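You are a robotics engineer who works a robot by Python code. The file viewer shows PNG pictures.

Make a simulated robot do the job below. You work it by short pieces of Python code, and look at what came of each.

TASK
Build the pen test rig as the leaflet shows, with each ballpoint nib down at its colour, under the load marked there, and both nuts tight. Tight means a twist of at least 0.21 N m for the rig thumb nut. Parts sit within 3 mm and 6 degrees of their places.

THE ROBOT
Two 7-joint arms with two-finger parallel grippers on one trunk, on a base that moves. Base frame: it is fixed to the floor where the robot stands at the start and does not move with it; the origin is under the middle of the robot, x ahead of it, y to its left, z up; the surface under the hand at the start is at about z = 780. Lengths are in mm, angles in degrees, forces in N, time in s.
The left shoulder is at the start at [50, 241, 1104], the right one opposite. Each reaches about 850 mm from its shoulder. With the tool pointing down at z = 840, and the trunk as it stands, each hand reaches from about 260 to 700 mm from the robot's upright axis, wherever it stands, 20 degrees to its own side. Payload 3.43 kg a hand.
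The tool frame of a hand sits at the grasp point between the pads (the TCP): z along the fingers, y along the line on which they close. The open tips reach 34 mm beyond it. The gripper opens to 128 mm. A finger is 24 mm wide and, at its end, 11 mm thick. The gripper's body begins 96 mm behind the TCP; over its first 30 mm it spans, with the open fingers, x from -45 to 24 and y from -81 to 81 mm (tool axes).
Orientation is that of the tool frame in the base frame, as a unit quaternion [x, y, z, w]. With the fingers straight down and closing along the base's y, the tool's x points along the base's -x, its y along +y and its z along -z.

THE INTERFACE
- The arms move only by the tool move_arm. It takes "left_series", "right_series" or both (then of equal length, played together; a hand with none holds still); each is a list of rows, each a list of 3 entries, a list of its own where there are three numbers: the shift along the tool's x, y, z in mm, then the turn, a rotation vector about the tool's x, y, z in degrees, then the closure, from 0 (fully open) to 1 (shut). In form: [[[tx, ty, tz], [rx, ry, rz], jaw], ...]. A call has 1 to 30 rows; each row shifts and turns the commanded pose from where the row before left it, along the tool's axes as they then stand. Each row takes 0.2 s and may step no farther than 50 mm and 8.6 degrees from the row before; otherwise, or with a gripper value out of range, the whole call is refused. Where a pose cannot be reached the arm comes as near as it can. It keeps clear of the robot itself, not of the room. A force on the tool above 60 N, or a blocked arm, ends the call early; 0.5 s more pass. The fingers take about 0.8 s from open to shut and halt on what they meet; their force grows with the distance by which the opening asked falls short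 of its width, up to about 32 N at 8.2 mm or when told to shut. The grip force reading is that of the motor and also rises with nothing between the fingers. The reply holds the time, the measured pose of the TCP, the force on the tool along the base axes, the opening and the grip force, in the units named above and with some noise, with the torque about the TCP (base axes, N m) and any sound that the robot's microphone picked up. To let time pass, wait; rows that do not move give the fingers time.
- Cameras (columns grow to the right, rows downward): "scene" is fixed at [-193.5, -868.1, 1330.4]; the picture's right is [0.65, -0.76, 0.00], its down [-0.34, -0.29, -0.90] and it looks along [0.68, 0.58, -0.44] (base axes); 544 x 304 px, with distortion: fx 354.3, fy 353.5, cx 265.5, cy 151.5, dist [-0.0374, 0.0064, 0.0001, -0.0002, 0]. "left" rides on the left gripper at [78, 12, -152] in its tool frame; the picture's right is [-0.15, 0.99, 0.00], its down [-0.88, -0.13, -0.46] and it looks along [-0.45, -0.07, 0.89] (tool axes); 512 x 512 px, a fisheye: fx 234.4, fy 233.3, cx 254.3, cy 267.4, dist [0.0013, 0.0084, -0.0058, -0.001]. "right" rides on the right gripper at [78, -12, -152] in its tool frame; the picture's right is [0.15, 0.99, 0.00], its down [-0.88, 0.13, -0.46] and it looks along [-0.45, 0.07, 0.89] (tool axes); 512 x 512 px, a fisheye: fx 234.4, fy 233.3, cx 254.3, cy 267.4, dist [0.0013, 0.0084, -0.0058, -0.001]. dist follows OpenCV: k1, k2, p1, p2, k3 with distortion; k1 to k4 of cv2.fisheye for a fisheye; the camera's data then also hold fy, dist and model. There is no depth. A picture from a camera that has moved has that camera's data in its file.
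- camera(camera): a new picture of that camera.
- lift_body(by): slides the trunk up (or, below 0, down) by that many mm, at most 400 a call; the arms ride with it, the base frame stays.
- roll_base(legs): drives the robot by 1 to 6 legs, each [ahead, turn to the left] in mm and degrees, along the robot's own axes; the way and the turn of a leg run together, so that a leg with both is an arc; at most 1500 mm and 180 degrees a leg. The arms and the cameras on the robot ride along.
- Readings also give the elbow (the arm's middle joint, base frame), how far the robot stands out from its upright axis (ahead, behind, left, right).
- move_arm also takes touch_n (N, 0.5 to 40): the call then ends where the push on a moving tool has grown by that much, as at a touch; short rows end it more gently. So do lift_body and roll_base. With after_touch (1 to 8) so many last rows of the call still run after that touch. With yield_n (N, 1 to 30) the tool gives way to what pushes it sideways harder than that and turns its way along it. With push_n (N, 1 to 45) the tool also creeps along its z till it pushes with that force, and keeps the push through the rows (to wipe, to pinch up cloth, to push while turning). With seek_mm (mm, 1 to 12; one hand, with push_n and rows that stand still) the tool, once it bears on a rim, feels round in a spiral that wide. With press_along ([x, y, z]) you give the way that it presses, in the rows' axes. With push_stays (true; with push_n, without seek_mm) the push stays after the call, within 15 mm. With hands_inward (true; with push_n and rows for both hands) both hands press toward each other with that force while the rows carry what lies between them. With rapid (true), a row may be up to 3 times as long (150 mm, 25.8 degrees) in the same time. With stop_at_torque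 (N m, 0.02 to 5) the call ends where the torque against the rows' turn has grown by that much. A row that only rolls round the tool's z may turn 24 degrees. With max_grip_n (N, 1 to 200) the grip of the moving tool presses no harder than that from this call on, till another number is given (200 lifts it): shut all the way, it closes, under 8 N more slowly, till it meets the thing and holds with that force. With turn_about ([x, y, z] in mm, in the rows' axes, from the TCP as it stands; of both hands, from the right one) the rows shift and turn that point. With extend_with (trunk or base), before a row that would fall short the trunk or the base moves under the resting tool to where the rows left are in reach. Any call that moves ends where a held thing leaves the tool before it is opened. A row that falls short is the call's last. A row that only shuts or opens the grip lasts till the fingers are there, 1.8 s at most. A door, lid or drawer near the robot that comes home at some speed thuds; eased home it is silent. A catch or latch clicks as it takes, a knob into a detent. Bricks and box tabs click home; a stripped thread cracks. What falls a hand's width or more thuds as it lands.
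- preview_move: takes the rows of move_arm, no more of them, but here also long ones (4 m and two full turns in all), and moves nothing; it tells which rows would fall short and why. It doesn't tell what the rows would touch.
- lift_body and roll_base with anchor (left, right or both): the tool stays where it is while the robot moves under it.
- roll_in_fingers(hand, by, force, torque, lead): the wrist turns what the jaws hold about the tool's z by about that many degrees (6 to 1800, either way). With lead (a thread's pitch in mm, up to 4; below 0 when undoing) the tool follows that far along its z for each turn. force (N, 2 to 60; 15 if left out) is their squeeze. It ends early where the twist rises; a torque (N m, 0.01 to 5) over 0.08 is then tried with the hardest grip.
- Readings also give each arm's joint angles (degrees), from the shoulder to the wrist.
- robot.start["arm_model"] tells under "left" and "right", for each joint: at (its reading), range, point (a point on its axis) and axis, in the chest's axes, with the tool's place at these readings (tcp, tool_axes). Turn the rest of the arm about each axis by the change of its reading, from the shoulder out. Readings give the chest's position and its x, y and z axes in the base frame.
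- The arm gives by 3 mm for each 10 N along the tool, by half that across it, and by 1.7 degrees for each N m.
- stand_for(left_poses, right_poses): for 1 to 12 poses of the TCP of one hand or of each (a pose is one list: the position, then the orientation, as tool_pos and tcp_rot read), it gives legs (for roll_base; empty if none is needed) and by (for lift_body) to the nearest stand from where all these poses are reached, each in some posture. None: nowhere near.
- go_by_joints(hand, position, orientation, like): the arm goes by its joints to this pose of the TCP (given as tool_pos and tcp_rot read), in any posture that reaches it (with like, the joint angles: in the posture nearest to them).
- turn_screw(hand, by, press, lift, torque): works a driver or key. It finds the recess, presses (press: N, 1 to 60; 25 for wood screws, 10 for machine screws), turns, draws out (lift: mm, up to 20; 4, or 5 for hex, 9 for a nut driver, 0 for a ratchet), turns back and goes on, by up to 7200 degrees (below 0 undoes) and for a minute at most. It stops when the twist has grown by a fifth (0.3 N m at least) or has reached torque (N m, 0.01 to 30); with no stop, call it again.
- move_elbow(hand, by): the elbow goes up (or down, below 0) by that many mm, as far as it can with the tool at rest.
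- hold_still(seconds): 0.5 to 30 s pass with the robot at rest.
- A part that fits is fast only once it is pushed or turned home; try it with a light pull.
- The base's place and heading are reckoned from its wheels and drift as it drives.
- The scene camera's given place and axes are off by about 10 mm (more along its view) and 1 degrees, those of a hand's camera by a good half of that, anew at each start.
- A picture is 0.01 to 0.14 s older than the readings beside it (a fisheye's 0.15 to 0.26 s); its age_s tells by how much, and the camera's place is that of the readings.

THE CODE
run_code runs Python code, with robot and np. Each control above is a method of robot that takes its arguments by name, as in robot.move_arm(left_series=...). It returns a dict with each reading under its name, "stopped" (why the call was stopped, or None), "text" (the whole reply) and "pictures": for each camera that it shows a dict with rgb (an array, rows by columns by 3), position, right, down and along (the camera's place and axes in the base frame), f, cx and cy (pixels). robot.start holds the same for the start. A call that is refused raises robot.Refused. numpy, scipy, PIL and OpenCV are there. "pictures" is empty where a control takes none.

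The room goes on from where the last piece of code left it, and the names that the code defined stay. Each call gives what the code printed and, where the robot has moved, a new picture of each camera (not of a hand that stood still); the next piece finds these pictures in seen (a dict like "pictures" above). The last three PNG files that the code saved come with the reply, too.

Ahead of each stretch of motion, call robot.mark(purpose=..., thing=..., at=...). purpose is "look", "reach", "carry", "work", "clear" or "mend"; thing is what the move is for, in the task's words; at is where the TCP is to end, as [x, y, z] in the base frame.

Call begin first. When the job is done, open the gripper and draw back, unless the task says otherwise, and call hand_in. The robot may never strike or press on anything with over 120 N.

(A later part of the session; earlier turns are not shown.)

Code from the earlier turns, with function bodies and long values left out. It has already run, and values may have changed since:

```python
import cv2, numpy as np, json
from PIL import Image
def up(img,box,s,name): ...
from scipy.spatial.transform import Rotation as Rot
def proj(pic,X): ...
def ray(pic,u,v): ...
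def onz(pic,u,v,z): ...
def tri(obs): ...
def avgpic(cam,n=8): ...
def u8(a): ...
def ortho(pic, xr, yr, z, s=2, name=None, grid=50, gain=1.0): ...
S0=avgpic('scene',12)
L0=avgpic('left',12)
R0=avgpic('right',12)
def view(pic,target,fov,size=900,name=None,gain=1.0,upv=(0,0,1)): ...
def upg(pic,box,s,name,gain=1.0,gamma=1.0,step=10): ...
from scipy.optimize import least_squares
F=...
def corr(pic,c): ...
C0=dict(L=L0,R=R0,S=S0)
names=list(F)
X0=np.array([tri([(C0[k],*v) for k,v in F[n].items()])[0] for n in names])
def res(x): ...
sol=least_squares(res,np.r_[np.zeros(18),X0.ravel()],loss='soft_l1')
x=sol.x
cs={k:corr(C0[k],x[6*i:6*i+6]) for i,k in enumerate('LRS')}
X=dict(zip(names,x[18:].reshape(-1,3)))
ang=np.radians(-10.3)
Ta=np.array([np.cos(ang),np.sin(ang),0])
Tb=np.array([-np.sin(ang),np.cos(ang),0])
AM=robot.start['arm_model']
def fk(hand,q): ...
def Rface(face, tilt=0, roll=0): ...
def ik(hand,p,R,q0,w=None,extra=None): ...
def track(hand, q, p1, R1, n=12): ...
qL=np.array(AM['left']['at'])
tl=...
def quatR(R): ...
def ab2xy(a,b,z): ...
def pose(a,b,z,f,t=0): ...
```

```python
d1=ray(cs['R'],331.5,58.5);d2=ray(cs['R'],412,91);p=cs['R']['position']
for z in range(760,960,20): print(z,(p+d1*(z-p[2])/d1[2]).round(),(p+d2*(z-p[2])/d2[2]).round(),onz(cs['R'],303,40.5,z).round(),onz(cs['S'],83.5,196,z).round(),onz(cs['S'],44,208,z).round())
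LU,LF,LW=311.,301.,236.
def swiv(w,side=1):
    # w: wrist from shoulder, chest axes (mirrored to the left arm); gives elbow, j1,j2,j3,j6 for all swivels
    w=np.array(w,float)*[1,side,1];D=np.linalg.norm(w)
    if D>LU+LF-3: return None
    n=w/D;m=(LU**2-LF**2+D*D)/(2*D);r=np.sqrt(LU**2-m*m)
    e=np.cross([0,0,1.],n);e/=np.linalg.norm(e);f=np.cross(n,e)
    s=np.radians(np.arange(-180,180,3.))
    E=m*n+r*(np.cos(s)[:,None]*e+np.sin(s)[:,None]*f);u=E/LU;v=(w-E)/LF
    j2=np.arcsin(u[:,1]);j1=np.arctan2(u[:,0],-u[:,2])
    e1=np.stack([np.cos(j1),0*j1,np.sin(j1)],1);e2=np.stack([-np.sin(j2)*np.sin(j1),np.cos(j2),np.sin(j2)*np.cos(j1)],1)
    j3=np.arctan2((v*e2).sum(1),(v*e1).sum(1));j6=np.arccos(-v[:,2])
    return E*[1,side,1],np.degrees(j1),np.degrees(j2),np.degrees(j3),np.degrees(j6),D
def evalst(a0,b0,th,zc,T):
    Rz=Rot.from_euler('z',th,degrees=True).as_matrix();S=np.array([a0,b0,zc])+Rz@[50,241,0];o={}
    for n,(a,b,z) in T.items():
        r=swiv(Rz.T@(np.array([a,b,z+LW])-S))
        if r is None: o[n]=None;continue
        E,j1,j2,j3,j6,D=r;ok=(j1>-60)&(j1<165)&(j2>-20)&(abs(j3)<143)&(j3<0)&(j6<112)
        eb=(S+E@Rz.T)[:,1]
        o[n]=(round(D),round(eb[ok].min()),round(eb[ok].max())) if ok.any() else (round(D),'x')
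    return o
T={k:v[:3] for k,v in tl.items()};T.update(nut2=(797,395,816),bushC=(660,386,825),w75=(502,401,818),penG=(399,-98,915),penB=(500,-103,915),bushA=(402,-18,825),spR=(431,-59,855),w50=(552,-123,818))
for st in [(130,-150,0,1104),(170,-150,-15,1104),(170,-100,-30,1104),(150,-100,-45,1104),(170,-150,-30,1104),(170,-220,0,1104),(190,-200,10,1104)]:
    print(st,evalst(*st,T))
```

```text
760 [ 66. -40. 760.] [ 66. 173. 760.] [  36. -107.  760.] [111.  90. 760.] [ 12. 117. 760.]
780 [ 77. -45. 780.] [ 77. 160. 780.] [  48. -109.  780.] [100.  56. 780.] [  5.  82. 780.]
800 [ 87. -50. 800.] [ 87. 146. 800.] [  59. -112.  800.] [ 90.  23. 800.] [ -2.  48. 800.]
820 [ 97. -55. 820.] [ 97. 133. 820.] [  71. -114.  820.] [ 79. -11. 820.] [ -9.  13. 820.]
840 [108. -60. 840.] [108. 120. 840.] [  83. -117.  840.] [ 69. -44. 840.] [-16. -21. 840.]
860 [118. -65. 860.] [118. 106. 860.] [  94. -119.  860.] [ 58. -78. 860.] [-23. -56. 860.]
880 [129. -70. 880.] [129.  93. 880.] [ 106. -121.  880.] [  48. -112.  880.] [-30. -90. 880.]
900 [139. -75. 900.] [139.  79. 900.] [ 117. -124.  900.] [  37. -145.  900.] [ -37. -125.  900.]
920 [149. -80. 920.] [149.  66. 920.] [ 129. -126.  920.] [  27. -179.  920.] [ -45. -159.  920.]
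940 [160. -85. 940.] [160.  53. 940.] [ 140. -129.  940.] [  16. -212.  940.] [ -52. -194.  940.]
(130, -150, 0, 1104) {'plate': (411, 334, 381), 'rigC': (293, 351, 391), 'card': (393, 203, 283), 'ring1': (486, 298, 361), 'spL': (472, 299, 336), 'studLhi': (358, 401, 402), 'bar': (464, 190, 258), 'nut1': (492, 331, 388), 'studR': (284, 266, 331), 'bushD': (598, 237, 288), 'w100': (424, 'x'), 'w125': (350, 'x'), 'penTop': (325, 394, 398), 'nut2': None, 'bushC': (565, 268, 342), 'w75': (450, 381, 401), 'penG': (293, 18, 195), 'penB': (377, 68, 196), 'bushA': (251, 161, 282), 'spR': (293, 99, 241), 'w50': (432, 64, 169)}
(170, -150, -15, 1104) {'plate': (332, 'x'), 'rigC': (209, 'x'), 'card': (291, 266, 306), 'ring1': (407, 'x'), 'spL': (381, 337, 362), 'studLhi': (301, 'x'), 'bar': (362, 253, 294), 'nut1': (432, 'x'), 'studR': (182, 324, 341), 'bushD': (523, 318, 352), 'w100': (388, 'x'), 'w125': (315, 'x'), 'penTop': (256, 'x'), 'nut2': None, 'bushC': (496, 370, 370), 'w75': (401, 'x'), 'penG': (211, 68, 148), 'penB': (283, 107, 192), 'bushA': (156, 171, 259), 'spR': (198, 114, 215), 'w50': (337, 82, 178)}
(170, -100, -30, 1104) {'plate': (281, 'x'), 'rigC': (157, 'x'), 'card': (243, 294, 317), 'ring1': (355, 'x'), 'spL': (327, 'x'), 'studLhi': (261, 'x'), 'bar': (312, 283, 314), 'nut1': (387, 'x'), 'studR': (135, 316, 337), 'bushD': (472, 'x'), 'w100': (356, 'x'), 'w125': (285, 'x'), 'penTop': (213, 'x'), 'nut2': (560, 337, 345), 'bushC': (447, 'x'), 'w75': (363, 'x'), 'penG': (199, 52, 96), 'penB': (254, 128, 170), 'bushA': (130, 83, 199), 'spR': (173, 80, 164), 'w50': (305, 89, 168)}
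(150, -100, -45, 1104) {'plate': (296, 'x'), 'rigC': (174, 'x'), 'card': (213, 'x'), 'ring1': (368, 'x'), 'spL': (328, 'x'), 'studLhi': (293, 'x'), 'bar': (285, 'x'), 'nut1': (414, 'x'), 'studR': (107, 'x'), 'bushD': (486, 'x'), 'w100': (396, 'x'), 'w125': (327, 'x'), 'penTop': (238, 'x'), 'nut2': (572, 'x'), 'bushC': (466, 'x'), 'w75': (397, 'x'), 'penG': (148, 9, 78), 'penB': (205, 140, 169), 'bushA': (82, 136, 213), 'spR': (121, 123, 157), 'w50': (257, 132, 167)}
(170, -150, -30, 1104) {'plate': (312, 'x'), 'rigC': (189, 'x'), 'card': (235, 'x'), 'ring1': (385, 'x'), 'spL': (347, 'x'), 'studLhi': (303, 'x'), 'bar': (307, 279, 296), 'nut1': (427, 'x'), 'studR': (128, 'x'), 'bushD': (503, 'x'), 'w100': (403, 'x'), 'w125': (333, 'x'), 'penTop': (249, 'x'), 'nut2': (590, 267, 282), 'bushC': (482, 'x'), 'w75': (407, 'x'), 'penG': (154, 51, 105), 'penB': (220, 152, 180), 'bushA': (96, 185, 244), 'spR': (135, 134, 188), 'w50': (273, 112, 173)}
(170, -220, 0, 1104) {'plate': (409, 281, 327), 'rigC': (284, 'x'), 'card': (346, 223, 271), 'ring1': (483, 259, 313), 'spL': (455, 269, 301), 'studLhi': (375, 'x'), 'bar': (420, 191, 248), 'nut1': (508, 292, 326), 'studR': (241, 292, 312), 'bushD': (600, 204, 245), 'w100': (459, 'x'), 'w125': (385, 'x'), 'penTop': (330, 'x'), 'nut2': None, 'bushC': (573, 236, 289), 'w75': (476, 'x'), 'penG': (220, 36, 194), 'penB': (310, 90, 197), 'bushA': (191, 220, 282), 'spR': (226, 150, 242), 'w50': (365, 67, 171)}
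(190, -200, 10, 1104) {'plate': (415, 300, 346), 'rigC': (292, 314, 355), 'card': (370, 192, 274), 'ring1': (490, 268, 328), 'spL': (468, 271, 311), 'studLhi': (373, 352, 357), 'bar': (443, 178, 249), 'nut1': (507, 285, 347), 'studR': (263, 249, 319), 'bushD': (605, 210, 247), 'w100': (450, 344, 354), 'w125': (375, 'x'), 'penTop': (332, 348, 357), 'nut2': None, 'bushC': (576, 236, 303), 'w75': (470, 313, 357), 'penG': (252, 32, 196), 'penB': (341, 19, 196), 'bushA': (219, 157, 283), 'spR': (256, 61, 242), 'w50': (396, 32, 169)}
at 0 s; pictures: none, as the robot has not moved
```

```python
def evalst(a0,b0,th,zc,T,side=1):
    Rz=Rot.from_euler('z',th,degrees=True).as_matrix();S=np.array([a0,b0,zc])+Rz@[50,241*side,0];o=[]
    for n,(a,b,z) in T.items():
        r=swiv(Rz.T@(np.array([a,b,z+LW])-S),side)
        if r is None: o.append(n+':far');continue
        E,j1,j2,j3,j6,D=r;ok=(j1>-60)&(j1<167)&(j2>-20)&(abs(j3)<145)&(j3<0)&(j6<114)
        eb=(S+E@Rz.T)[:,1]
        o.append('%s:%d w%d e%d'%(n,D,ok.sum()*3,eb[ok].max()) if ok.any() else n+':x')
    return ' | '.join(o)
T['penHi']=(460,228,1010)
for st in [(130,-170,15,1104),(130,-170,15,1170),(130,-170,25,1170),(130,-130,25,1170),(130,-200,20,1170),(200,-150,20,1170)]:
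    print(st,evalst(*st,T))
TR={'ring2':(405,-530,816),'pinR':(460,82,830),'spR':(431,-59,855),'studR':(458,41,960),'bushA':(402,-18,825),'h4':(460,107,930),'h3':(460,147,930),'h2':(460,187,930),'h1':(460,228,930),'h3hi':(460,147,1010),'penG':(399,-98,915),'w50':(552,-123,818)}
for st in [(0,0,10.3,1104),(130,-170,15,1170),(130,-130,25,1170)]: print(st,evalst(*st,TR,-1))
print(np.std([robot.camera(camera='left')['pictures']['left']['position'] for _ in range(4)],0))
```

```text
(130, -170, 15, 1104) plate:476 w96 e342 | rigC:358 w75 e363 | card:453 w105 e249 | ring1:550 w135 e305 | spL:537 w114 e281 | studLhi:418 w48 e378 | bar:525 w126 e208 | nut1:552 w126 e342 | studR:345 w87 e308 | bushD:far | w100:478 w81 e384 | w125:404 w63 e386 | penTop:387 w54 e372 | nut2:far | bushC:far | w75:507 w99 e373 | penG:335 w114 e202 | penB:426 w111 e182 | bushA:304 w102 e278 | spR:342 w114 e237 | w50:481 w117 e145 | penHi:402 w48 e368
(130, -170, 15, 1170) plate:487 w132 e335 | rigC:372 w90 e358 | card:465 w123 e242 | ring1:560 w138 e295 | spL:543 w144 e275 | studLhi:408 w57 e380 | bar:535 w156 e200 | nut1:562 w126 e334 | studR:345 w93 e308 | bushD:far | w100:489 w96 e382 | w125:417 w81 e386 | penTop:377 w63 e375 | nut2:far | bushC:far | w75:517 w111 e368 | penG:332 w111 e202 | penB:424 w114 e183 | bushA:320 w105 e275 | spR:351 w111 e236 | w50:493 w138 e139 | penHi:383 w57 e373
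(130, -170, 25, 1170) plate:528 w147 e304 | rigC:413 w102 e339 | card:505 w147 e214 | ring1:601 w147 e231 | spL:585 w150 e222 | studLhi:448 w75 e364 | bar:576 w129 e152 | nut1:600 w144 e280 | studR:387 w105 e290 | bushD:far | w100:523 w123 e365 | w125:451 w105 e376 | penTop:418 w75 e358 | nut2:far | bushC:far | w75:554 w132 e342 | penG:366 w99 e199 | penB:460 w99 e167 | bushA:357 w114 e264 | spR:388 w111 e225 | w50:528 w72 e114 | penHi:424 w69 e355
(130, -130, 25, 1170) plate:516 w150 e336 | rigC:405 w105 e365 | card:511 w144 e227 | ring1:588 w150 e278 | spL:577 w153 e254 | studLhi:430 w78 e400 | bar:580 w102 e165 | nut1:580 w141 e335 | studR:392 w111 e305 | bushD:far | w100:497 w123 e407 | w125:427 w99 e415 | penTop:405 w78 e390 | nut2:far | bushC:far | w75:531 w132 e385 | penG:386 w90 e201 | penB:476 w84 e172 | bushA:368 w114 e271 | spR:403 w102 e231 | w50:x | penHi:411 w75 e387
(130, -200, 20, 1170) plate:518 w138 e296 | rigC:401 w96 e327 | card:482 w132 e217 | ring1:592 w144 e236 | spL:571 w144 e227 | studLhi:444 w69 e346 | bar:554 w153 e166 | nut1:597 w138 e271 | studR:365 w93 e287 | bushD:far | w100:526 w111 e344 | w125:454 w96 e353 | penTop:410 w66 e341 | nut2:far | bushC:far | w75:554 w126 e324 | penG:336 w111 e200 | penB:431 w114 e171 | bushA:331 w105 e263 | spR:360 w111 e226 | w50:500 w132 e124 | penHi:416 w60 e340
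(200, -150, 20, 1170) plate:437 w108 e372 | rigC:323 w87 e385 | card:421 w114 e272 | ring1:509 w138 e347 | spL:492 w117 e325 | studLhi:358 w54 e403 | bar:490 w150 e242 | nut1:513 w123 e379 | studR:300 w99 e327 | bushD:far | w100:444 w87 e404 | w125:373 w72 e402 | penTop:325 w60 e400 | nut2:far | bushC:585 w138 e319 | w75:470 w105 e399 | penG:303 w99 e197 | penB:389 w102 e194 | bushA:284 w114 e282 | spR:317 w108 e241 | w50:458 w108 e160 | penHi:333 w54 e399
(0, 0, 10.3, 1104) ring2:x | pinR:482 w114 e-125 | spR:378 w87 e-263 | studR:463 w93 e-169 | bushA:376 w99 e-204 | h4:501 w105 e-110 | h3:528 w111 e-82 | h2:558 w93 e-74 | h1:x | h3hi:544 w99 e-87 | penG:336 w75 e-318 | w50:474 w99 e-296
(130, -170, 15, 1170) ring2:x | pinR:530 w30 e-213 | spR:389 w111 e-227 | studR:483 w90 e-225 | bushA:419 w105 e-217 | h4:x | h3:x | h2:far | h1:far | h3hi:x | penG:332 w111 e-248 | w50:426 w114 e-318
(130, -130, 25, 1170) ring2:x | pinR:460 w123 e-121 | spR:319 w108 e-186 | studR:411 w111 e-164 | bushA:350 w117 e-131 | h4:471 w108 e-133 | h3:508 w99 e-122 | h2:545 w39 e-108 | h1:x | h3hi:513 w93 e-124 | penG:260 w111 e-204 | w50:361 w96 e-327
[0. 0. 0.]
at 0 s; pictures: none, as the robot has not moved
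```

```python
print(tri([(cs['S'],456,105),(cs['R'],17,332.5)]),tri([(cs['S'],326.5,71),(cs['L'],89,396)]))
ST=dict(robot.start)
def upd(r):
    global ST
    ST=dict(ST);ST.update({k:v for k,v in r.items() if k!='pictures'});return r
def tool(h): return np.array(ST[h+'_tool_pos'],float),Rot.from_quat(ST[h+'_tcp_rot']).as_matrix()
def brief(r,hs=('left','right')):
    s='t %.1f stopped %s | '%(r['time'],r['stopped'])
    for h in hs:
        s+='\n %s pos %s F %s T %s w %.1f gf %.1f q %s el %s'%(h,r[h+'_tool_pos'],r[h+'_wrist_force'],r[h+'_wrist_torque'],r[h+'_grip_width'],r[h+'_gripper_force'],r[h+'_joint angles'],r[h+'_elbow'])
    known=('time','left_','right_','trunk travel','robot x','stands out','chest')
    s+='\n '+' ; '.join(l for l in r['text'].split('\n') if not l.startswith(known))
    s+=' base %s chest z %s'%(r['robot x, y, heading'],r['chest position'][2])
    print(s)
for i in range(3):
    r=upd(robot.hold_still(seconds=0.5));p=robot.camera(camera='left')['pictures']['left']
    print(r['left_tool_pos'],r['left_tcp_rot'],p['position'],p['along'],r['left_wrist_force'],r['robot x, y, heading'],r['chest position'])
```

```text
(array([ 709.6629315 , -694.0991986 , 1040.80423826]), [array([-0.7,  1.3]), array([-0.6,  1. ])]) (array([ 791.28905294, -283.98235766, 1042.9938541 ]), [array([-0.2,  0.6]), array([-0.2,  0.8])])
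[502.5, 126.0, 1091.5] [0.0, 1.0, 0.0, 0.0] [ 423.3  137.6 1244.6] [ 0.4502 -0.0688 -0.8903] [0.3, 0.7, 0.7] [2.6, -0.6, 0.0] [-0.6, 0.1, 1103.9]
[502.6, 126.0, 1091.5] [0.0, 1.0, 0.0, 0.0] [ 423.3  137.6 1244.6] [ 0.4503 -0.0688 -0.8903] [-0.1, 1.0, -0.5] [2.6, -0.6, 0.0] [-0.6, 0.1, 1103.9]
[502.6, 126.0, 1091.5] [0.0, 1.0, 0.0, 0.0] [ 423.3  137.5 1244.6] [ 0.4502 -0.0688 -0.8903] [0.4, -0.2, -0.3] [2.6, -0.6, 0.0] [-0.6, 0.1, 1103.9]
at 2 s; pictures: scene
```

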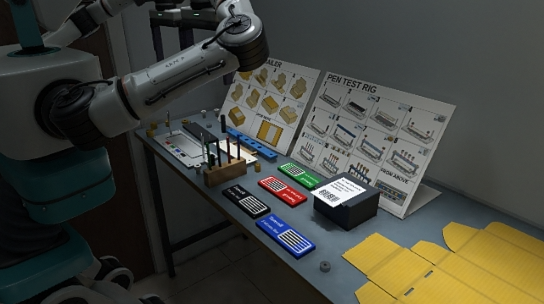

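```python
DB=[]
STAND=0
def snap(h,n=6,tag=''):
    p=avgpic(h,n);p['hand']=h;p['stand']=STAND;p['tag']=tag;p['id']=len(DB)
    if h!='scene':
        p['tool']=tool(h);p['w']=ST[h+'_grip_width']
    DB.append(p);return p
for h,p in (('left',L0),('right',R0)):
    p.update(hand=h,stand=0,tag='start',id=len(DB),tool=tool(h),w=ST[h+'_grip_width']);DB.append(p)
robot.mark(purpose='reach',thing='clamp ring at the right of the bench',at=[302,-596,816])
r=upd(robot.lift_body(by=60));brief(r)
L1=snap('left',8,'lift');R1=snap('right',8,'lift')
r=upd(robot.roll_base(legs=[[0,-63.7],[218,0],[0,23]]));brief(r)
STAND=1
L2=snap('left',8,'st1');R2=snap('right',8,'st1')
```

```text
t 2.8 stopped None | 
 left pos [502.2, 126.1, 1153.3] F [-0.1, -0.7, -0.4] T [0.03, 0.04, 0.04] w 128.0 gf 0.0 q [108.5, 21.7, -76.8, 72.2, 101.3, -113.9, 54.9] el [326.9, 337.9, 1260.5]
 right pos [411.6, -157.8, 1175.1] F [0.1, 0.1, 0.6] T [0.01, -0.01, 0.01] w 128.1 gf 0.0 q [113.4, 34.1, -75.2, 94.2, -66.5, 115.1, -112.0] el [297.0, -397.7, 1272.9]
  base [2.6, -0.6, 0.0] chest z 1165.3
t 8.8 stopped None | 
 left pos [572.8, -418.1, 1152.2] F [0.2, -0.7, 0.0] T [0.03, 0.01, 0.0] w 128.0 gf 0.1 q [108.4, 21.7, -76.7, 72.2, 101.2, -114.0, 54.9] el [574.6, -145.6, 1262.9]
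 right pos [323.3, -579.0, 1173.9] F [0.5, 0.0, -0.1] T [-0.01, -0.01, 0.02] w 128.1 gf 0.1 q [113.4, 34.1, -75.1, 94.1, -66.5, 115.2, -112.0] el [79.3, -692.2, 1275.4]
  base [105.1, -200.2, -39.0] chest z 1165.6
at 9 s; pictures: scene, right, left
```

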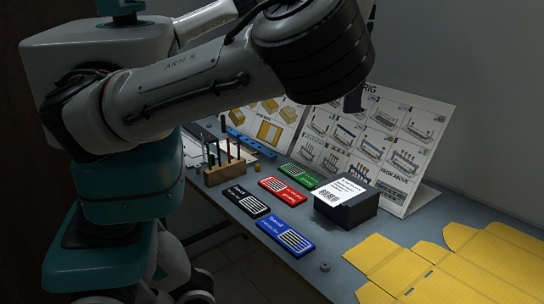

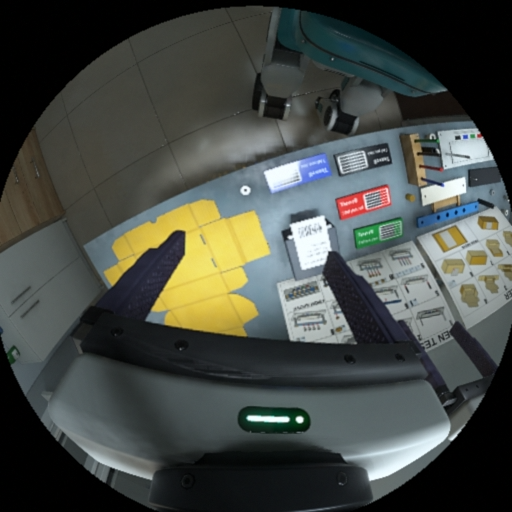

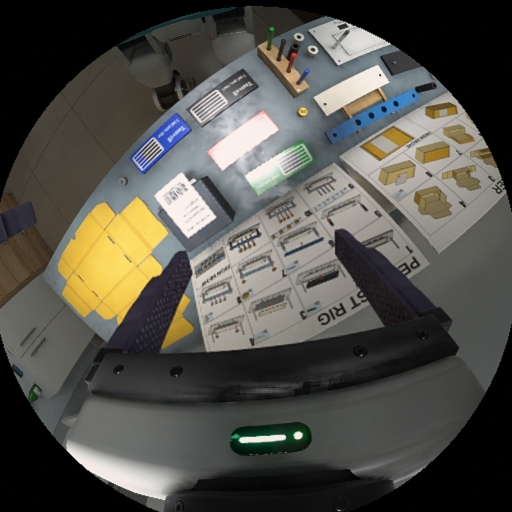

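```python
def planeimg(pic,o,ex,ey,W,H,s,gain=1.0):
    U,V=np.meshgrid(np.arange(int(W*s))/s,np.arange(int(H*s))/s)
    uv=proj(pic,o+U[...,None]*ex+V[...,None]*ey).astype(np.float32)
    return u8(gain*cv2.remap(pic['rgb'].astype(np.float32),uv[...,0],uv[...,1],cv2.INTER_LANCZOS4))
o=np.array([791.,-284,1043]);ex=-Tb;ey=np.array([0,0,-263.])-150*Ta;ey/=np.linalg.norm(ey)
L2b=avgpic('left',20)
Image.fromarray(planeimg(L2b,o-15*ex-15*ey,ex,ey,460,330,3.2,1.3)).save('a.png')
ortho(R2,(220,480),(-720,-420),780,3.5,'b.png',grid=20)
upg(R2,(150,215,370,340),6,'c.png',gamma=0.5)
```

```text
at 9 s; pictures: a.png, b.png, c.png
```

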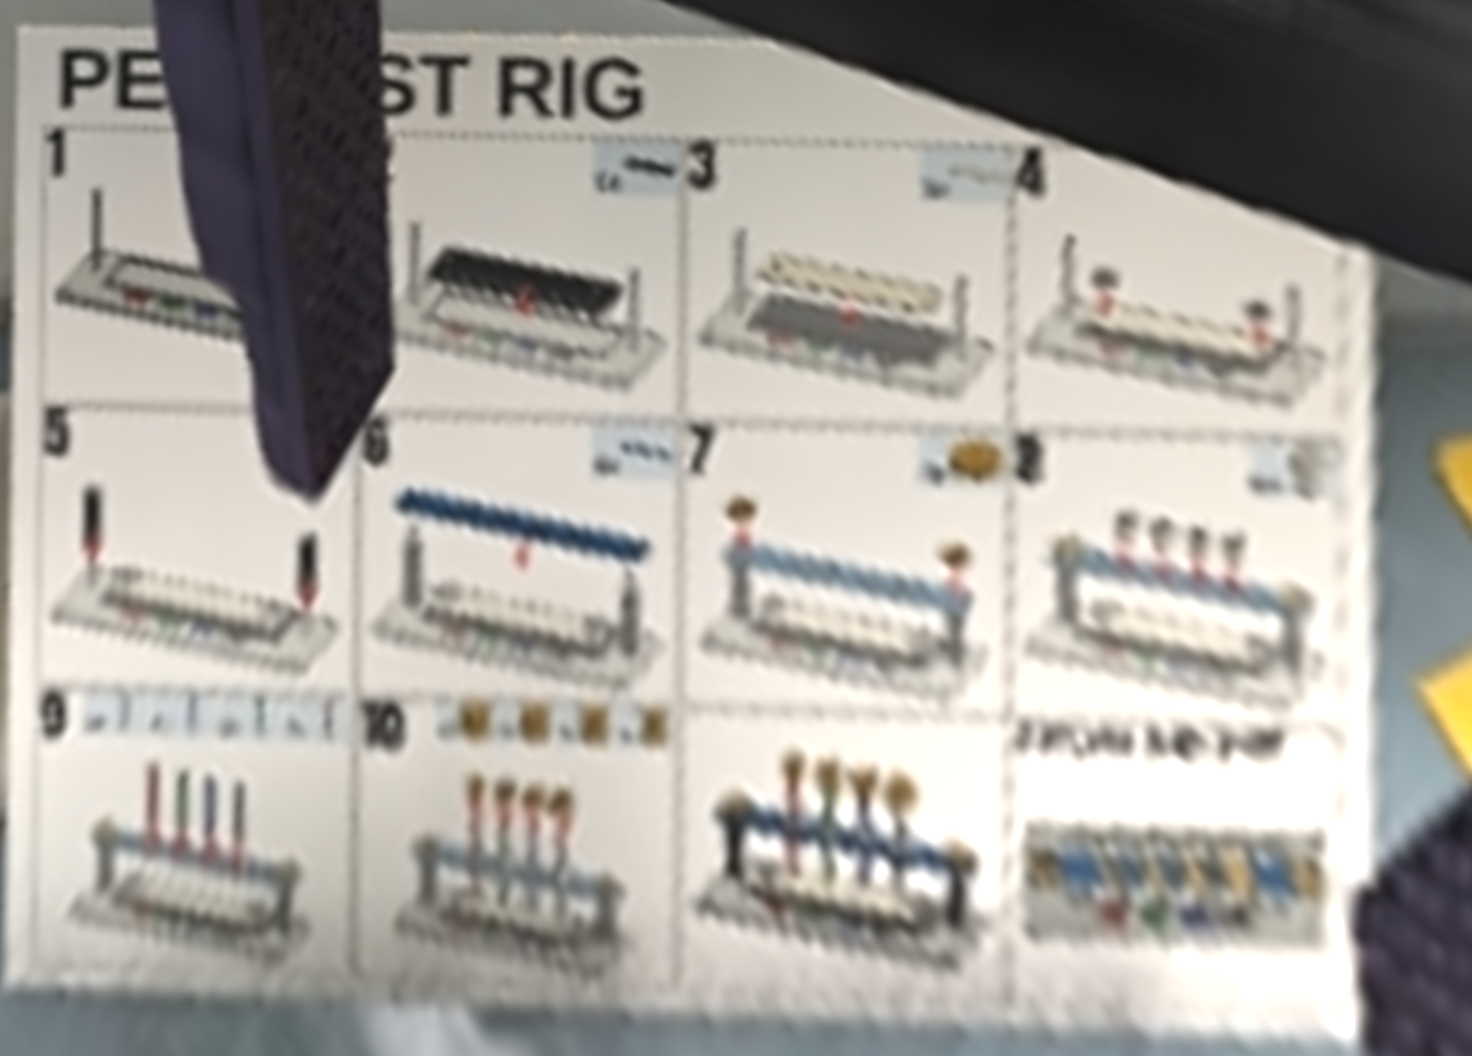

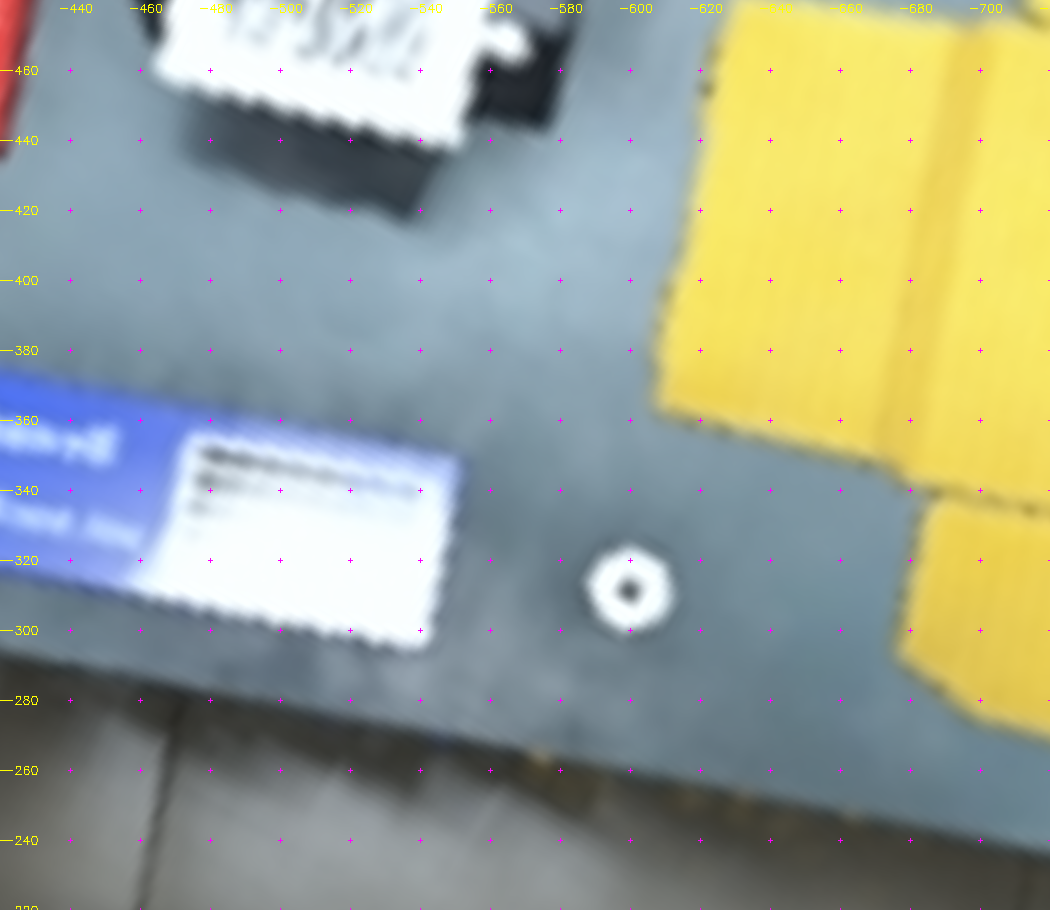

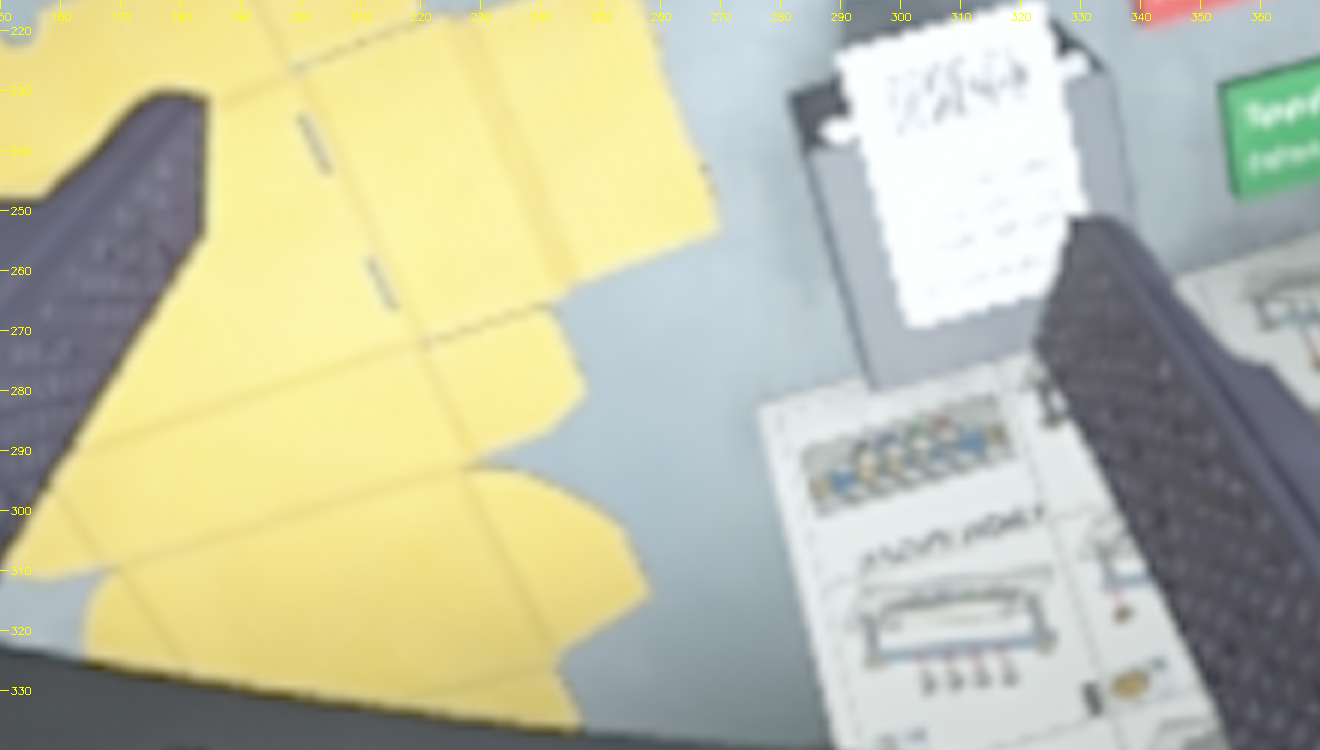

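```python
def camB(p):
    B=np.stack([p['right'],p['down'],p['along']],1);u,_,vt=np.linalg.svd(B);return u@vt
MOUNT={}
for h in ('left','right'):
    ps=[p for p in DB if p['hand']==h]
    Rm=Rot.from_matrix([p['tool'][1].T@camB(p) for p in ps]).mean().as_matrix()
    tm=np.array([p['tool'][1].T@(p['position']-p['tool'][0]) for p in ps]);print(h,tm.round(2))
    MOUNT[h]=(tm.mean(0),Rm)
def jawf(w): return float(np.clip(1-w/128.,0,1))
JAW={'left':0.,'right':0.}
CMD={h:tool(h) for h in JAW}
def densepath(p0,R0_,j0,wps,rad=30):
    # wps: list of (pos,R or None,jaw or None); corners are rounded
    Ps=[np.array(p0,float)];Rs=[R0_];Js=[j0]
    for w in wps:
        Ps.append(np.array(w[0],float));Rs.append(Rs[-1] if len(w)<2 or w[1] is None else w[1]);Js.append(Js[-1] if len(w)<3 or w[2] is None else w[2])
    def at(i,t):
        return Ps[i]+(Ps[i+1]-Ps[i])*t,Rot.from_rotvec(Rot.from_matrix(Rs[i+1]@Rs[i].T).as_rotvec()*t).as_matrix()@Rs[i],Js[i]+(Js[i+1]-Js[i])*t
    n=len(Ps)-1;Ls=[max(np.linalg.norm(Ps[i+1]-Ps[i]),1e-6) for i in range(n)]
    cut=[0]+[min(rad,Ls[i]*.45,Ls[i+1]*.45) for i in range(n-1)]+[0];D=[]
    for i in range(n):
        t0,t1=cut[i]/Ls[i],1-cut[i+1]/Ls[i]
        for t in np.linspace(t0,t1,60): D.append(at(i,t))
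        if i<n-1:
            A=at(i,t1);t2=cut[i+1]/Ls[i+1];B=at(i+1,t2)
            for s in np.linspace(0,1,22)[1:-1]:
                o=at(i,t1+(1-t1)*2*s) if s<.5 else at(i+1,t2*(2*s-1))
                D.append(((1-s)**2*A[0]+2*s*(1-s)*Ps[i+1]+s*s*B[0],o[1],o[2]))
    return D
def pathlen(D,v,w):
    return np.r_[0,np.cumsum([max(np.linalg.norm(b[0]-a[0])/v,np.degrees(Rot.from_matrix(b[1]@a[1].T).magnitude())/w,abs(b[2]-a[2])/0.3,1e-9) for a,b in zip(D[:-1],D[1:])])]
def sample(D,s,n):
    wt=np.ones(n)
    if n>=3: wt[0]=.6;wt[-1]=.45
    if n>=5: wt[-2]=.8
    u=np.cumsum(wt)/wt.sum()*s[-1];out=[]
    for x in u:
        i=int(np.clip(np.searchsorted(s,x)-1,0,len(D)-2));t=np.clip((x-s[i])/(s[i+1]-s[i]),0,1);a,b=D[i],D[i+1]
        out.append((a[0]+(b[0]-a[0])*t,Rot.from_rotvec(Rot.from_matrix(b[1]@a[1].T).as_rotvec()*t).as_matrix()@a[1],a[2]+(b[2]-a[2])*t))
    return out
def torows(p,R,seq):
    rows=[]
    for P_,Q,j in seq:
        rows.append([[float(v) for v in R.T@(P_-p)],[float(v) for v in np.degrees(Rot.from_matrix(R.T@Q).as_rotvec())],float(np.clip(j,0,1))]);p,R=P_,Q
    return rows
def plan(left=None,right=None,v=45,w=8.2,rad=30,start=None):
    Ds={}
    for h,wps in (('left',left),('right',right)):
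        if wps is not None:
            p,R=(start or CMD)[h];D=densepath(p,R,JAW[h],wps,rad);Ds[h]=(D,pathlen(D,v,w),p,R)
    L=max(d[1][-1] for d in Ds.values());n=max(1,int(np.ceil(L)))
    if n>=2: n=int(np.ceil(L+1.15))
    seqs={h:sample(d[0],d[1],n) for h,d in Ds.items()}
    return {h+'_series':torows(Ds[h][2],Ds[h][3],seqs[h]) for h in Ds},seqs
def go(left=None,right=None,v=45,w=8.2,rad=30,hold=0,quiet=False,**kw):
    rows,seqs=plan(left,right,v,w,rad)
    for k in rows: rows[k]+= [[[0,0,0],[0,0,0],rows[k][-1][2]]]*hold
    r=upd(robot.move_arm(**rows,**kw))
    for h,s in seqs.items():
        CMD[h]=s[-1][:2];JAW[h]=s[-1][2];p,R=tool(h)
        if not quiet: print(h,'err',(p-CMD[h][0]).round(2),np.degrees(Rot.from_matrix(R@CMD[h][1].T).as_rotvec()).round(2),'rows',len(s))
        if r['stopped']: CMD[h]=(p,R)
    if not quiet: brief(r,tuple(seqs))
    return r
def pv(left=None,right=None,**kw):
    rows,_=plan(left,right,**kw);print(robot.preview_move(**rows)['text'])
print(np.degrees(np.arctan2(-tool('right')[1][1,0],-tool('right')[1][0,0])))
pv(right=[([316,-590,1030],Rface(-72),jawf(90)),([310,-599,910],Rface(-100),jawf(55)),([310,-599,816],)])
robot.mark(purpose='reach',thing='clamp ring at the right of the bench',at=[310,-599,816])
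go(right=[([316,-590,1030],Rface(-72),jawf(90))]);R3=snap('right')
go(right=[([310,-599,910],Rface(-100),jawf(50))]);R4=snap('right')
```

```text
left [[  79.3    11.5  -153.1 ]
 [  77.1    10.2  -150.6 ]
 [  77.78   10.95 -151.6 ]]
right [[  78.38  -11.95 -153.72]
 [  77.96  -11.61 -152.07]
 [  75.97  -12.71 -154.33]]
-39.04551441988586
every row is in reach
right err [ 2.  -0.8  1.1] [ 0.07  0.09 -0.02] rows 6
t 10.4 stopped None | 
 right pos [318.0, -590.8, 1031.1] F [0.7, 0.5, -1.0] T [0.0, -0.02, 0.01] w 89.9 gf 0.0 q [110.1, 42.8, -95.3, 109.6, -73.2, 93.1, -80.4] el [45.9, -715.2, 1246.4]
 right joints allow a turn about the tool's z of: [270.0, -90.0] base [105.1, -200.2, -39.0] chest z 1165.4
right err [ 0.9 -1.4  1. ] [-0.13  0.34  0.02] rows 5
t 11.7 stopped None | 
 right pos [310.9, -600.4, 911.0] F [0.7, 0.2, 1.2] T [0.03, -0.02, 0.03] w 49.9 gf 0.0 q [99.8, 44.5, -105.0, 113.1, -86.5, 80.2, -51.7] el [42.5, -722.1, 1199.7]
 right joints allow a turn about the tool's z of: [220.0, -120.0] base [105.1, -200.2, -39.0] chest z 1163.5
at 12 s; pictures: scene, right
```

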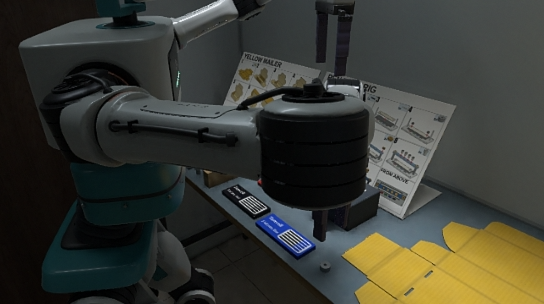

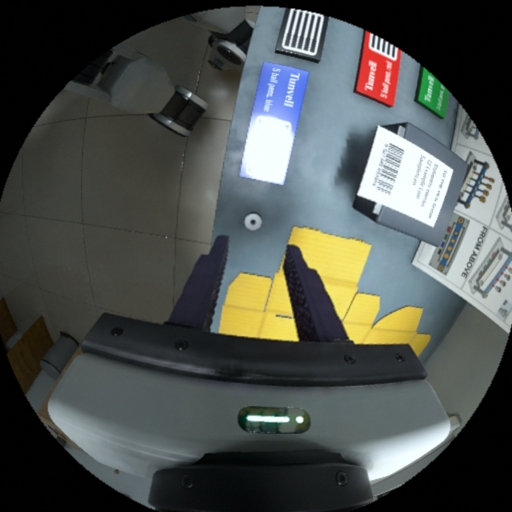

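```python
for p in DB:
    h=p['hand'];B=camB(p);Rt=B@MOUNT[h][1].T;pt=p['position']-Rt@MOUNT[h][0]
    print(p['id'],h,p['tag'],'read',p['tool'][0],'fromcam',pt.round(2),'mount',(Rt.T@(p['position']-p['tool'][0])).round(2),'dR',np.degrees(Rot.from_matrix(Rt@p['tool'][1].T).as_rotvec()).round(2),'tilt',np.degrees(Rt[:2,2]).round(2),'yaw',np.degrees(np.arctan2(-Rt[1,0],-Rt[0,0])).round(2))
a=ortho(R3,(220,480),(-720,-420),790,2.5,grid=20);b=ortho(R4,(220,480),(-720,-420),790,2.5,grid=20)
Image.fromarray(np.hstack([a,b])).save('a.png')
upg(R4,(190,195,330,300),8,'b.png',gamma=0.6)
Image.fromarray(planeimg(R4,o-15*ex-15*ey,ex,ey,460,330,3.2,1.1)).save('c.png')
```

```text
0 left start read [ 502.6  126.  1091.5] fromcam [ 501.25  126.27 1092.8 ] mount [  79.41   11.15 -153.07] dR [-0.14  0.04  0.01] tilt [-0.04 -0.14] yaw 0.01
1 right start read [ 412.3 -157.4 1113.9] fromcam [ 411.22 -157.15 1114.19] mount [  78.51  -11.84 -153.66] dR [0.04 0.05 0.  ] tilt [-0.05  0.15] yaw -0.11
2 left lift read [ 502.2  126.1 1153.3] fromcam [ 503.08  125.62 1152.08] mount [  77.18   10.4  -150.55] dR [ 0.08  0.03 -0.01] tilt [-0.03  0.08] yaw -0.01
3 right lift read [ 411.6 -157.8 1175.1] fromcam [ 411.42 -157.1  1173.99] mount [  77.61  -11.39 -152.26] dR [ 0.03 -0.14  0.1 ] tilt [0.02 0.14] yaw -0.13
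4 left st1 read [ 572.8 -418.1 1152.2] fromcam [ 573.3  -418.23 1152.12] mount [  77.59   11.1  -151.69] dR [-0.   -0.09  0.01] tilt [ 0.09 -0.  ] yaw -39.15
5 right st1 read [ 323.3 -579.  1173.9] fromcam [ 323.68 -580.52 1174.72] mount [  76.18  -13.02 -154.19] dR [ 0.    0.11 -0.1 ] tilt [0.04 0.07] yaw -39.15
6 right  read [ 318.  -590.8 1031.1] fromcam [ 317.7  -591.48 1029.02] mount [  76.88  -12.58 -151.3 ] dR [ 0.06 -0.01 -0.14] tilt [-0.09  0.12] yaw -72.16
7 right  read [ 310.9 -600.4  911. ] fromcam [ 310.62 -600.28  910.4 ] mount [  77.5   -12.38 -152.77] dR [ 0.16 -0.03 -0.04] tilt [-0.3   0.03] yaw -100.02
at 12 s; pictures: a.png, b.png, c.png
```

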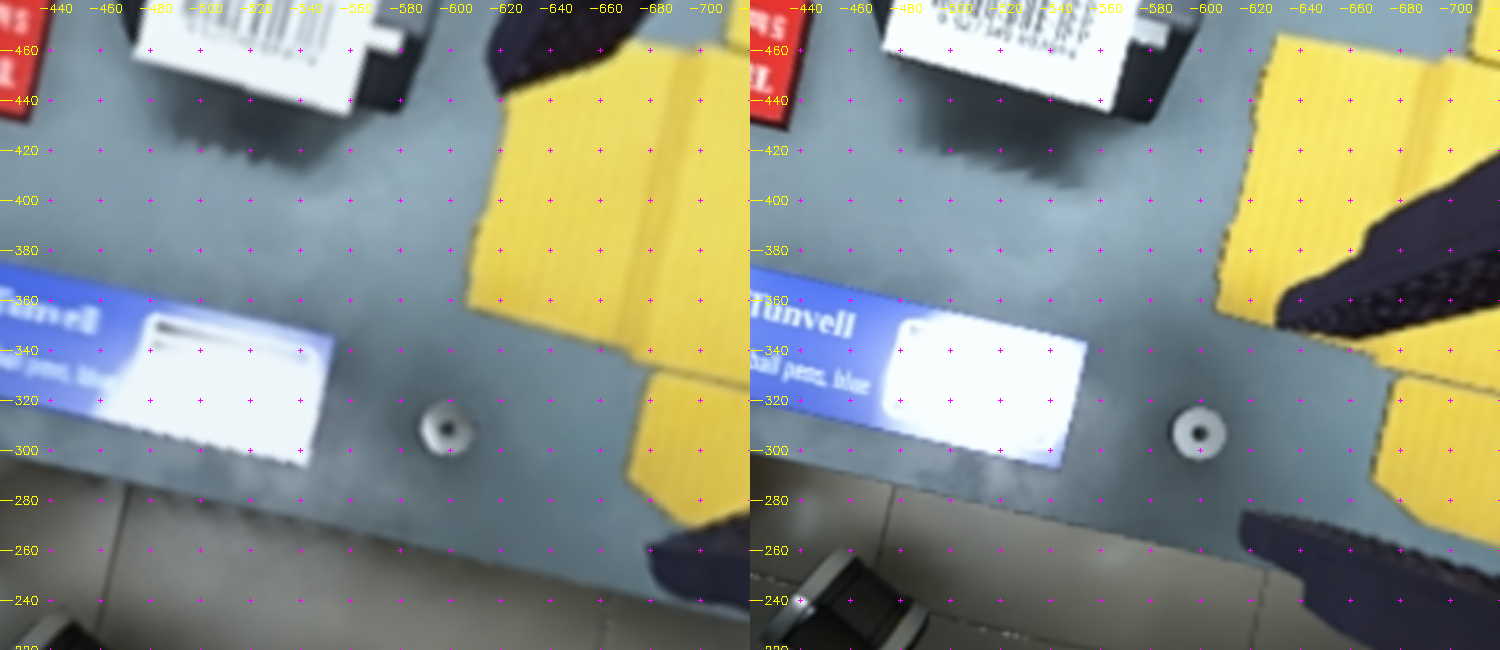

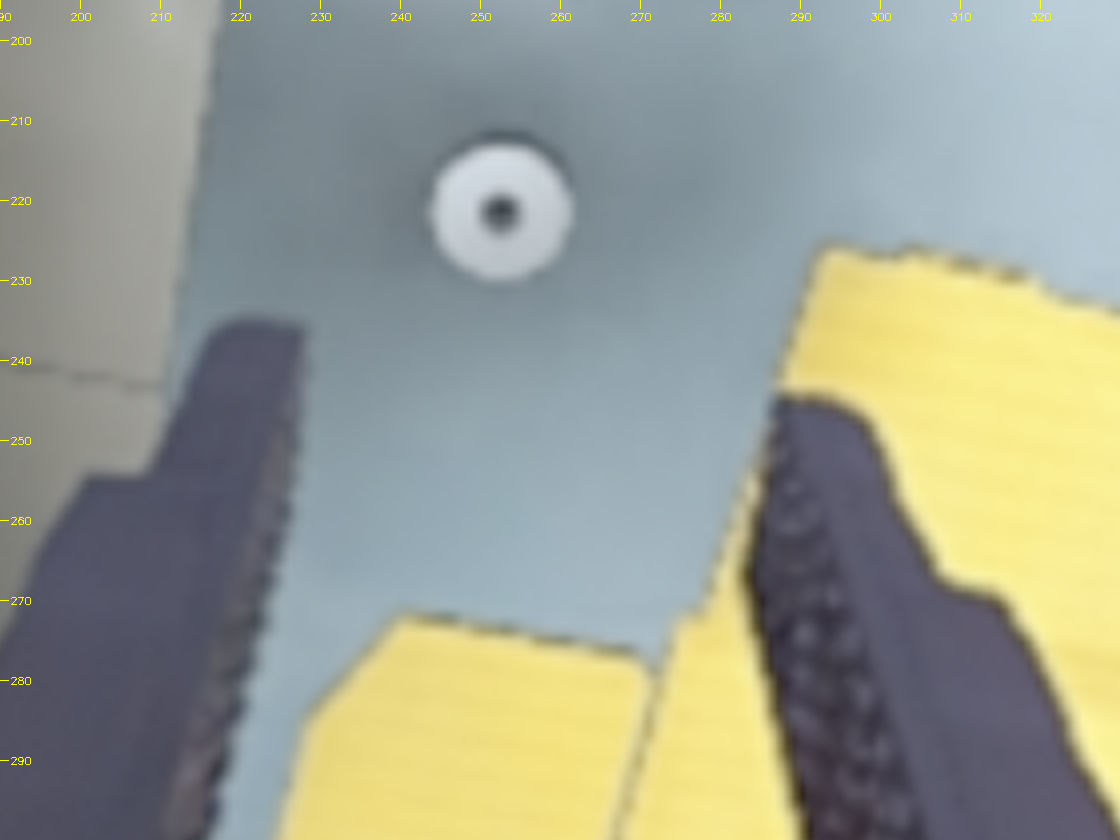

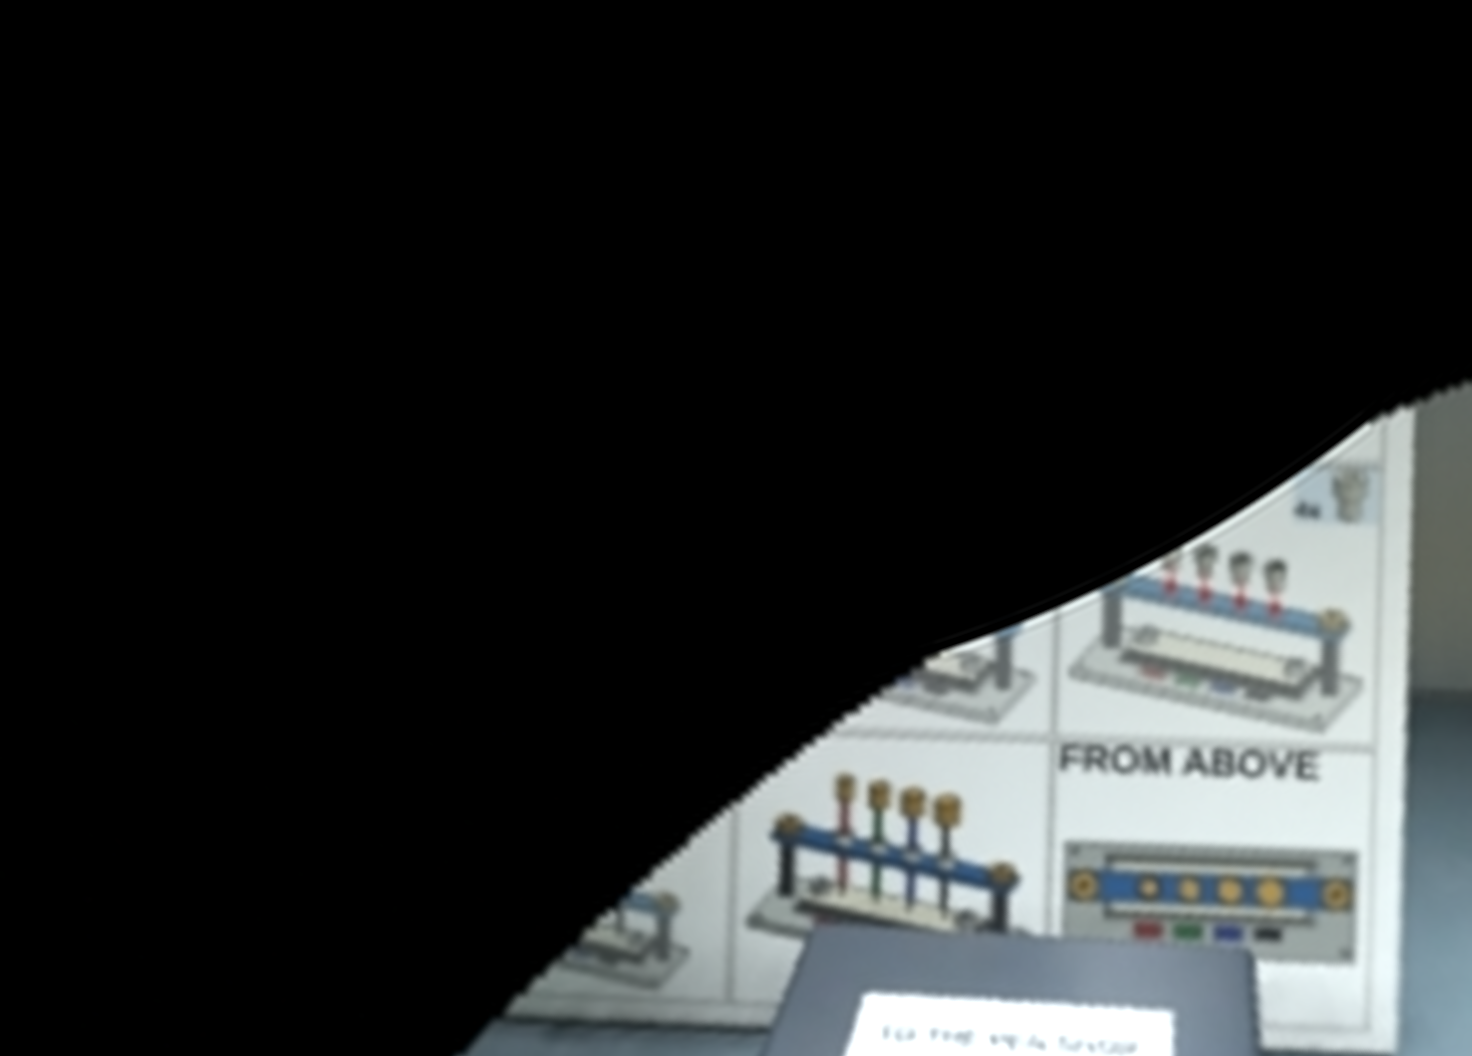

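```python
from scipy.ndimage import map_coordinates, gaussian_filter1d
def samp(pic,Xs):
    uv=proj(pic,Xs);sh=uv.shape[:-1];uv=uv.reshape(-1,2)
    return np.stack([map_coordinates(pic['rgb'][...,c],[uv[:,1],uv[:,0]],order=3,mode='nearest',prefilter=True) for c in range(3)],-1).reshape(*sh,3)
def edges(pic,Xs,Ns,rng,sign=0,ch=None,step=0.1):
    # offset along Ns of the strongest step; sign>0: brighter outward
    t=np.arange(-rng,rng+1e-6,step);I=samp(pic,Xs[:,None,:]+t[None,:,None]*Ns[:,None,:])
    G=gaussian_filter1d(I,3,axis=1,order=1,mode='nearest')/step
    if ch is None: ch=np.ones(3)/3
    g=G@np.array(ch,float);g=g*sign if sign else np.linalg.norm(G,axis=-1)/1.73
    k=np.argmax(g,1);ok=(k>1)&(k<len(t)-2);k=np.clip(k,1,len(t)-2);i=np.arange(len(k))
    a,b,c=g[i,k-1],g[i,k],g[i,k+1];off=t[k]+step*0.5*(a-c)/np.minimum(a-2*b+c,-1e-9)
    return off,np.where(ok,b,0)
def fitcircle(pic,X,r,sign=0,rng=2.5,arc=(0,360),ch=None,fixr=False,minG=3):
    X=np.array(X,float).copy();arcs=[arc] if np.ndim(arc)==1 else arc
    an=np.radians(np.concatenate([np.arange(a,b,5.) for a,b in arcs]));N=np.stack([np.cos(an),np.sin(an),0*an],1)
    for it in range(4):
        off,g=edges(pic,X+r*N,N,rng if it<2 else min(rng,1.5),sign,ch);m=g>max(minG,0.25*np.median(g))
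        if m.sum()<6: return None
        A=np.c_[N[:,:2],np.ones(len(N))*(0 if fixr else 1)][m]
        s=least_squares(lambda x:np.r_[A@x-off[m],1e-3*x],np.zeros(3),loss='cauchy',f_scale=0.25)
        X[:2]+=s.x[:2];r+=0 if fixr else s.x[2]
    return dict(X=X,r=r,uv=proj(pic,X),rms=np.median(abs(s.fun[:-3])),n=int(m.sum()),pts=(X+(r+off[:,None]-(N[:,:2]@s.x[:2])[:,None]-(0 if fixr else s.x[2]))*N)[m])
def sc(f): return 'none' if f is None else 'X %s d %.2f rms %.2f n %d'%(f['X'].round(2),2*f['r'],f['rms'],f['n'])
ob=[]
for p in (R2,R3,R4):
    f=fitcircle(p,[308,-599,790],10.5,-1,4);g=fitcircle(p,f['X'],2.5,1,2);print(sc(f),'|',sc(g));ob.append((p,*g['uv']))
print(tri(ob))
def toolcam(h,c=np.zeros(6)):
    p=dict([q for q in DB if q['hand']==h][0]);p['position']=MOUNT[h][0].copy();p['right'],p['down'],p['along']=MOUNT[h][1].T
    return corr(p,c)
tc=toolcam('right')
for w in (128.1,49.9): print(w,proj(tc,np.array([[12,-w/2,34],[-12,-w/2,34],[12,w/2,34],[-12,w/2,34]])).round(1))
FP={'right':[([12,-64.05,34],(184.6,231)),([-12,-64.05,34],(184,254)),([12,64.05,34],(328,251.3)),([-12,64.05,34],(322.3,271.7)),([12,-24.95,34],(228.3,235.6)),([12,24.95,34],(287,244.4)),([-12,24.95,34],(283,267))]}
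s=least_squares(lambda c:np.r_[np.concatenate([(proj(toolcam('right',c),np.array(a,float))-b)/0.4 for a,b in FP['right']]),c[:3]/4,c[3:]/0.4],np.zeros(6));print(s.x.round(2),s.fun.round(1),toolcam('right',s.x)['position'])
```

```text
X [ 310.77 -598.99  790.  ] d 22.04 rms 0.16 n 72 | X [ 310.11 -598.56  790.  ] d 5.45 rms 0.14 n 72
X [ 308.87 -598.99  790.  ] d 20.81 rms 0.19 n 59 | X [ 308.37 -598.87  790.  ] d 5.32 rms 0.15 n 72
X [ 306.77 -599.58  790.  ] d 20.70 rms 0.10 n 72 | X [ 306.56 -599.79  790.  ] d 5.94 rms 0.09 n 72
(array([ 307.66629375, -596.3400808 ,  804.07832333]), [array([ 0. , -0.5]), array([0.1, 0.2]), array([0.7, 0.4])])
128.1 [[183.7 227.1]
 [182.9 252.3]
 [328.6 247.5]
 [321.6 271. ]]
49.9 [[228.3 232.5]
 [225.6 257.9]
 [286.3 240.7]
 [280.9 265.4]]
[-0.35 -3.66 -1.74 -0.39 -0.1   0.17] [ 0.4 -1.9  0.5  2.8  1.9 -3.4 -1.2  3.4  2.3 -0.2 -0.3 -2.4 -3.7  1.8
 -0.1 -0.9 -0.4 -1.  -0.3  0.4] [  81.38833931  -13.02817733 -153.25166794]
at 12 s; pictures: none, as the robot has not moved
```

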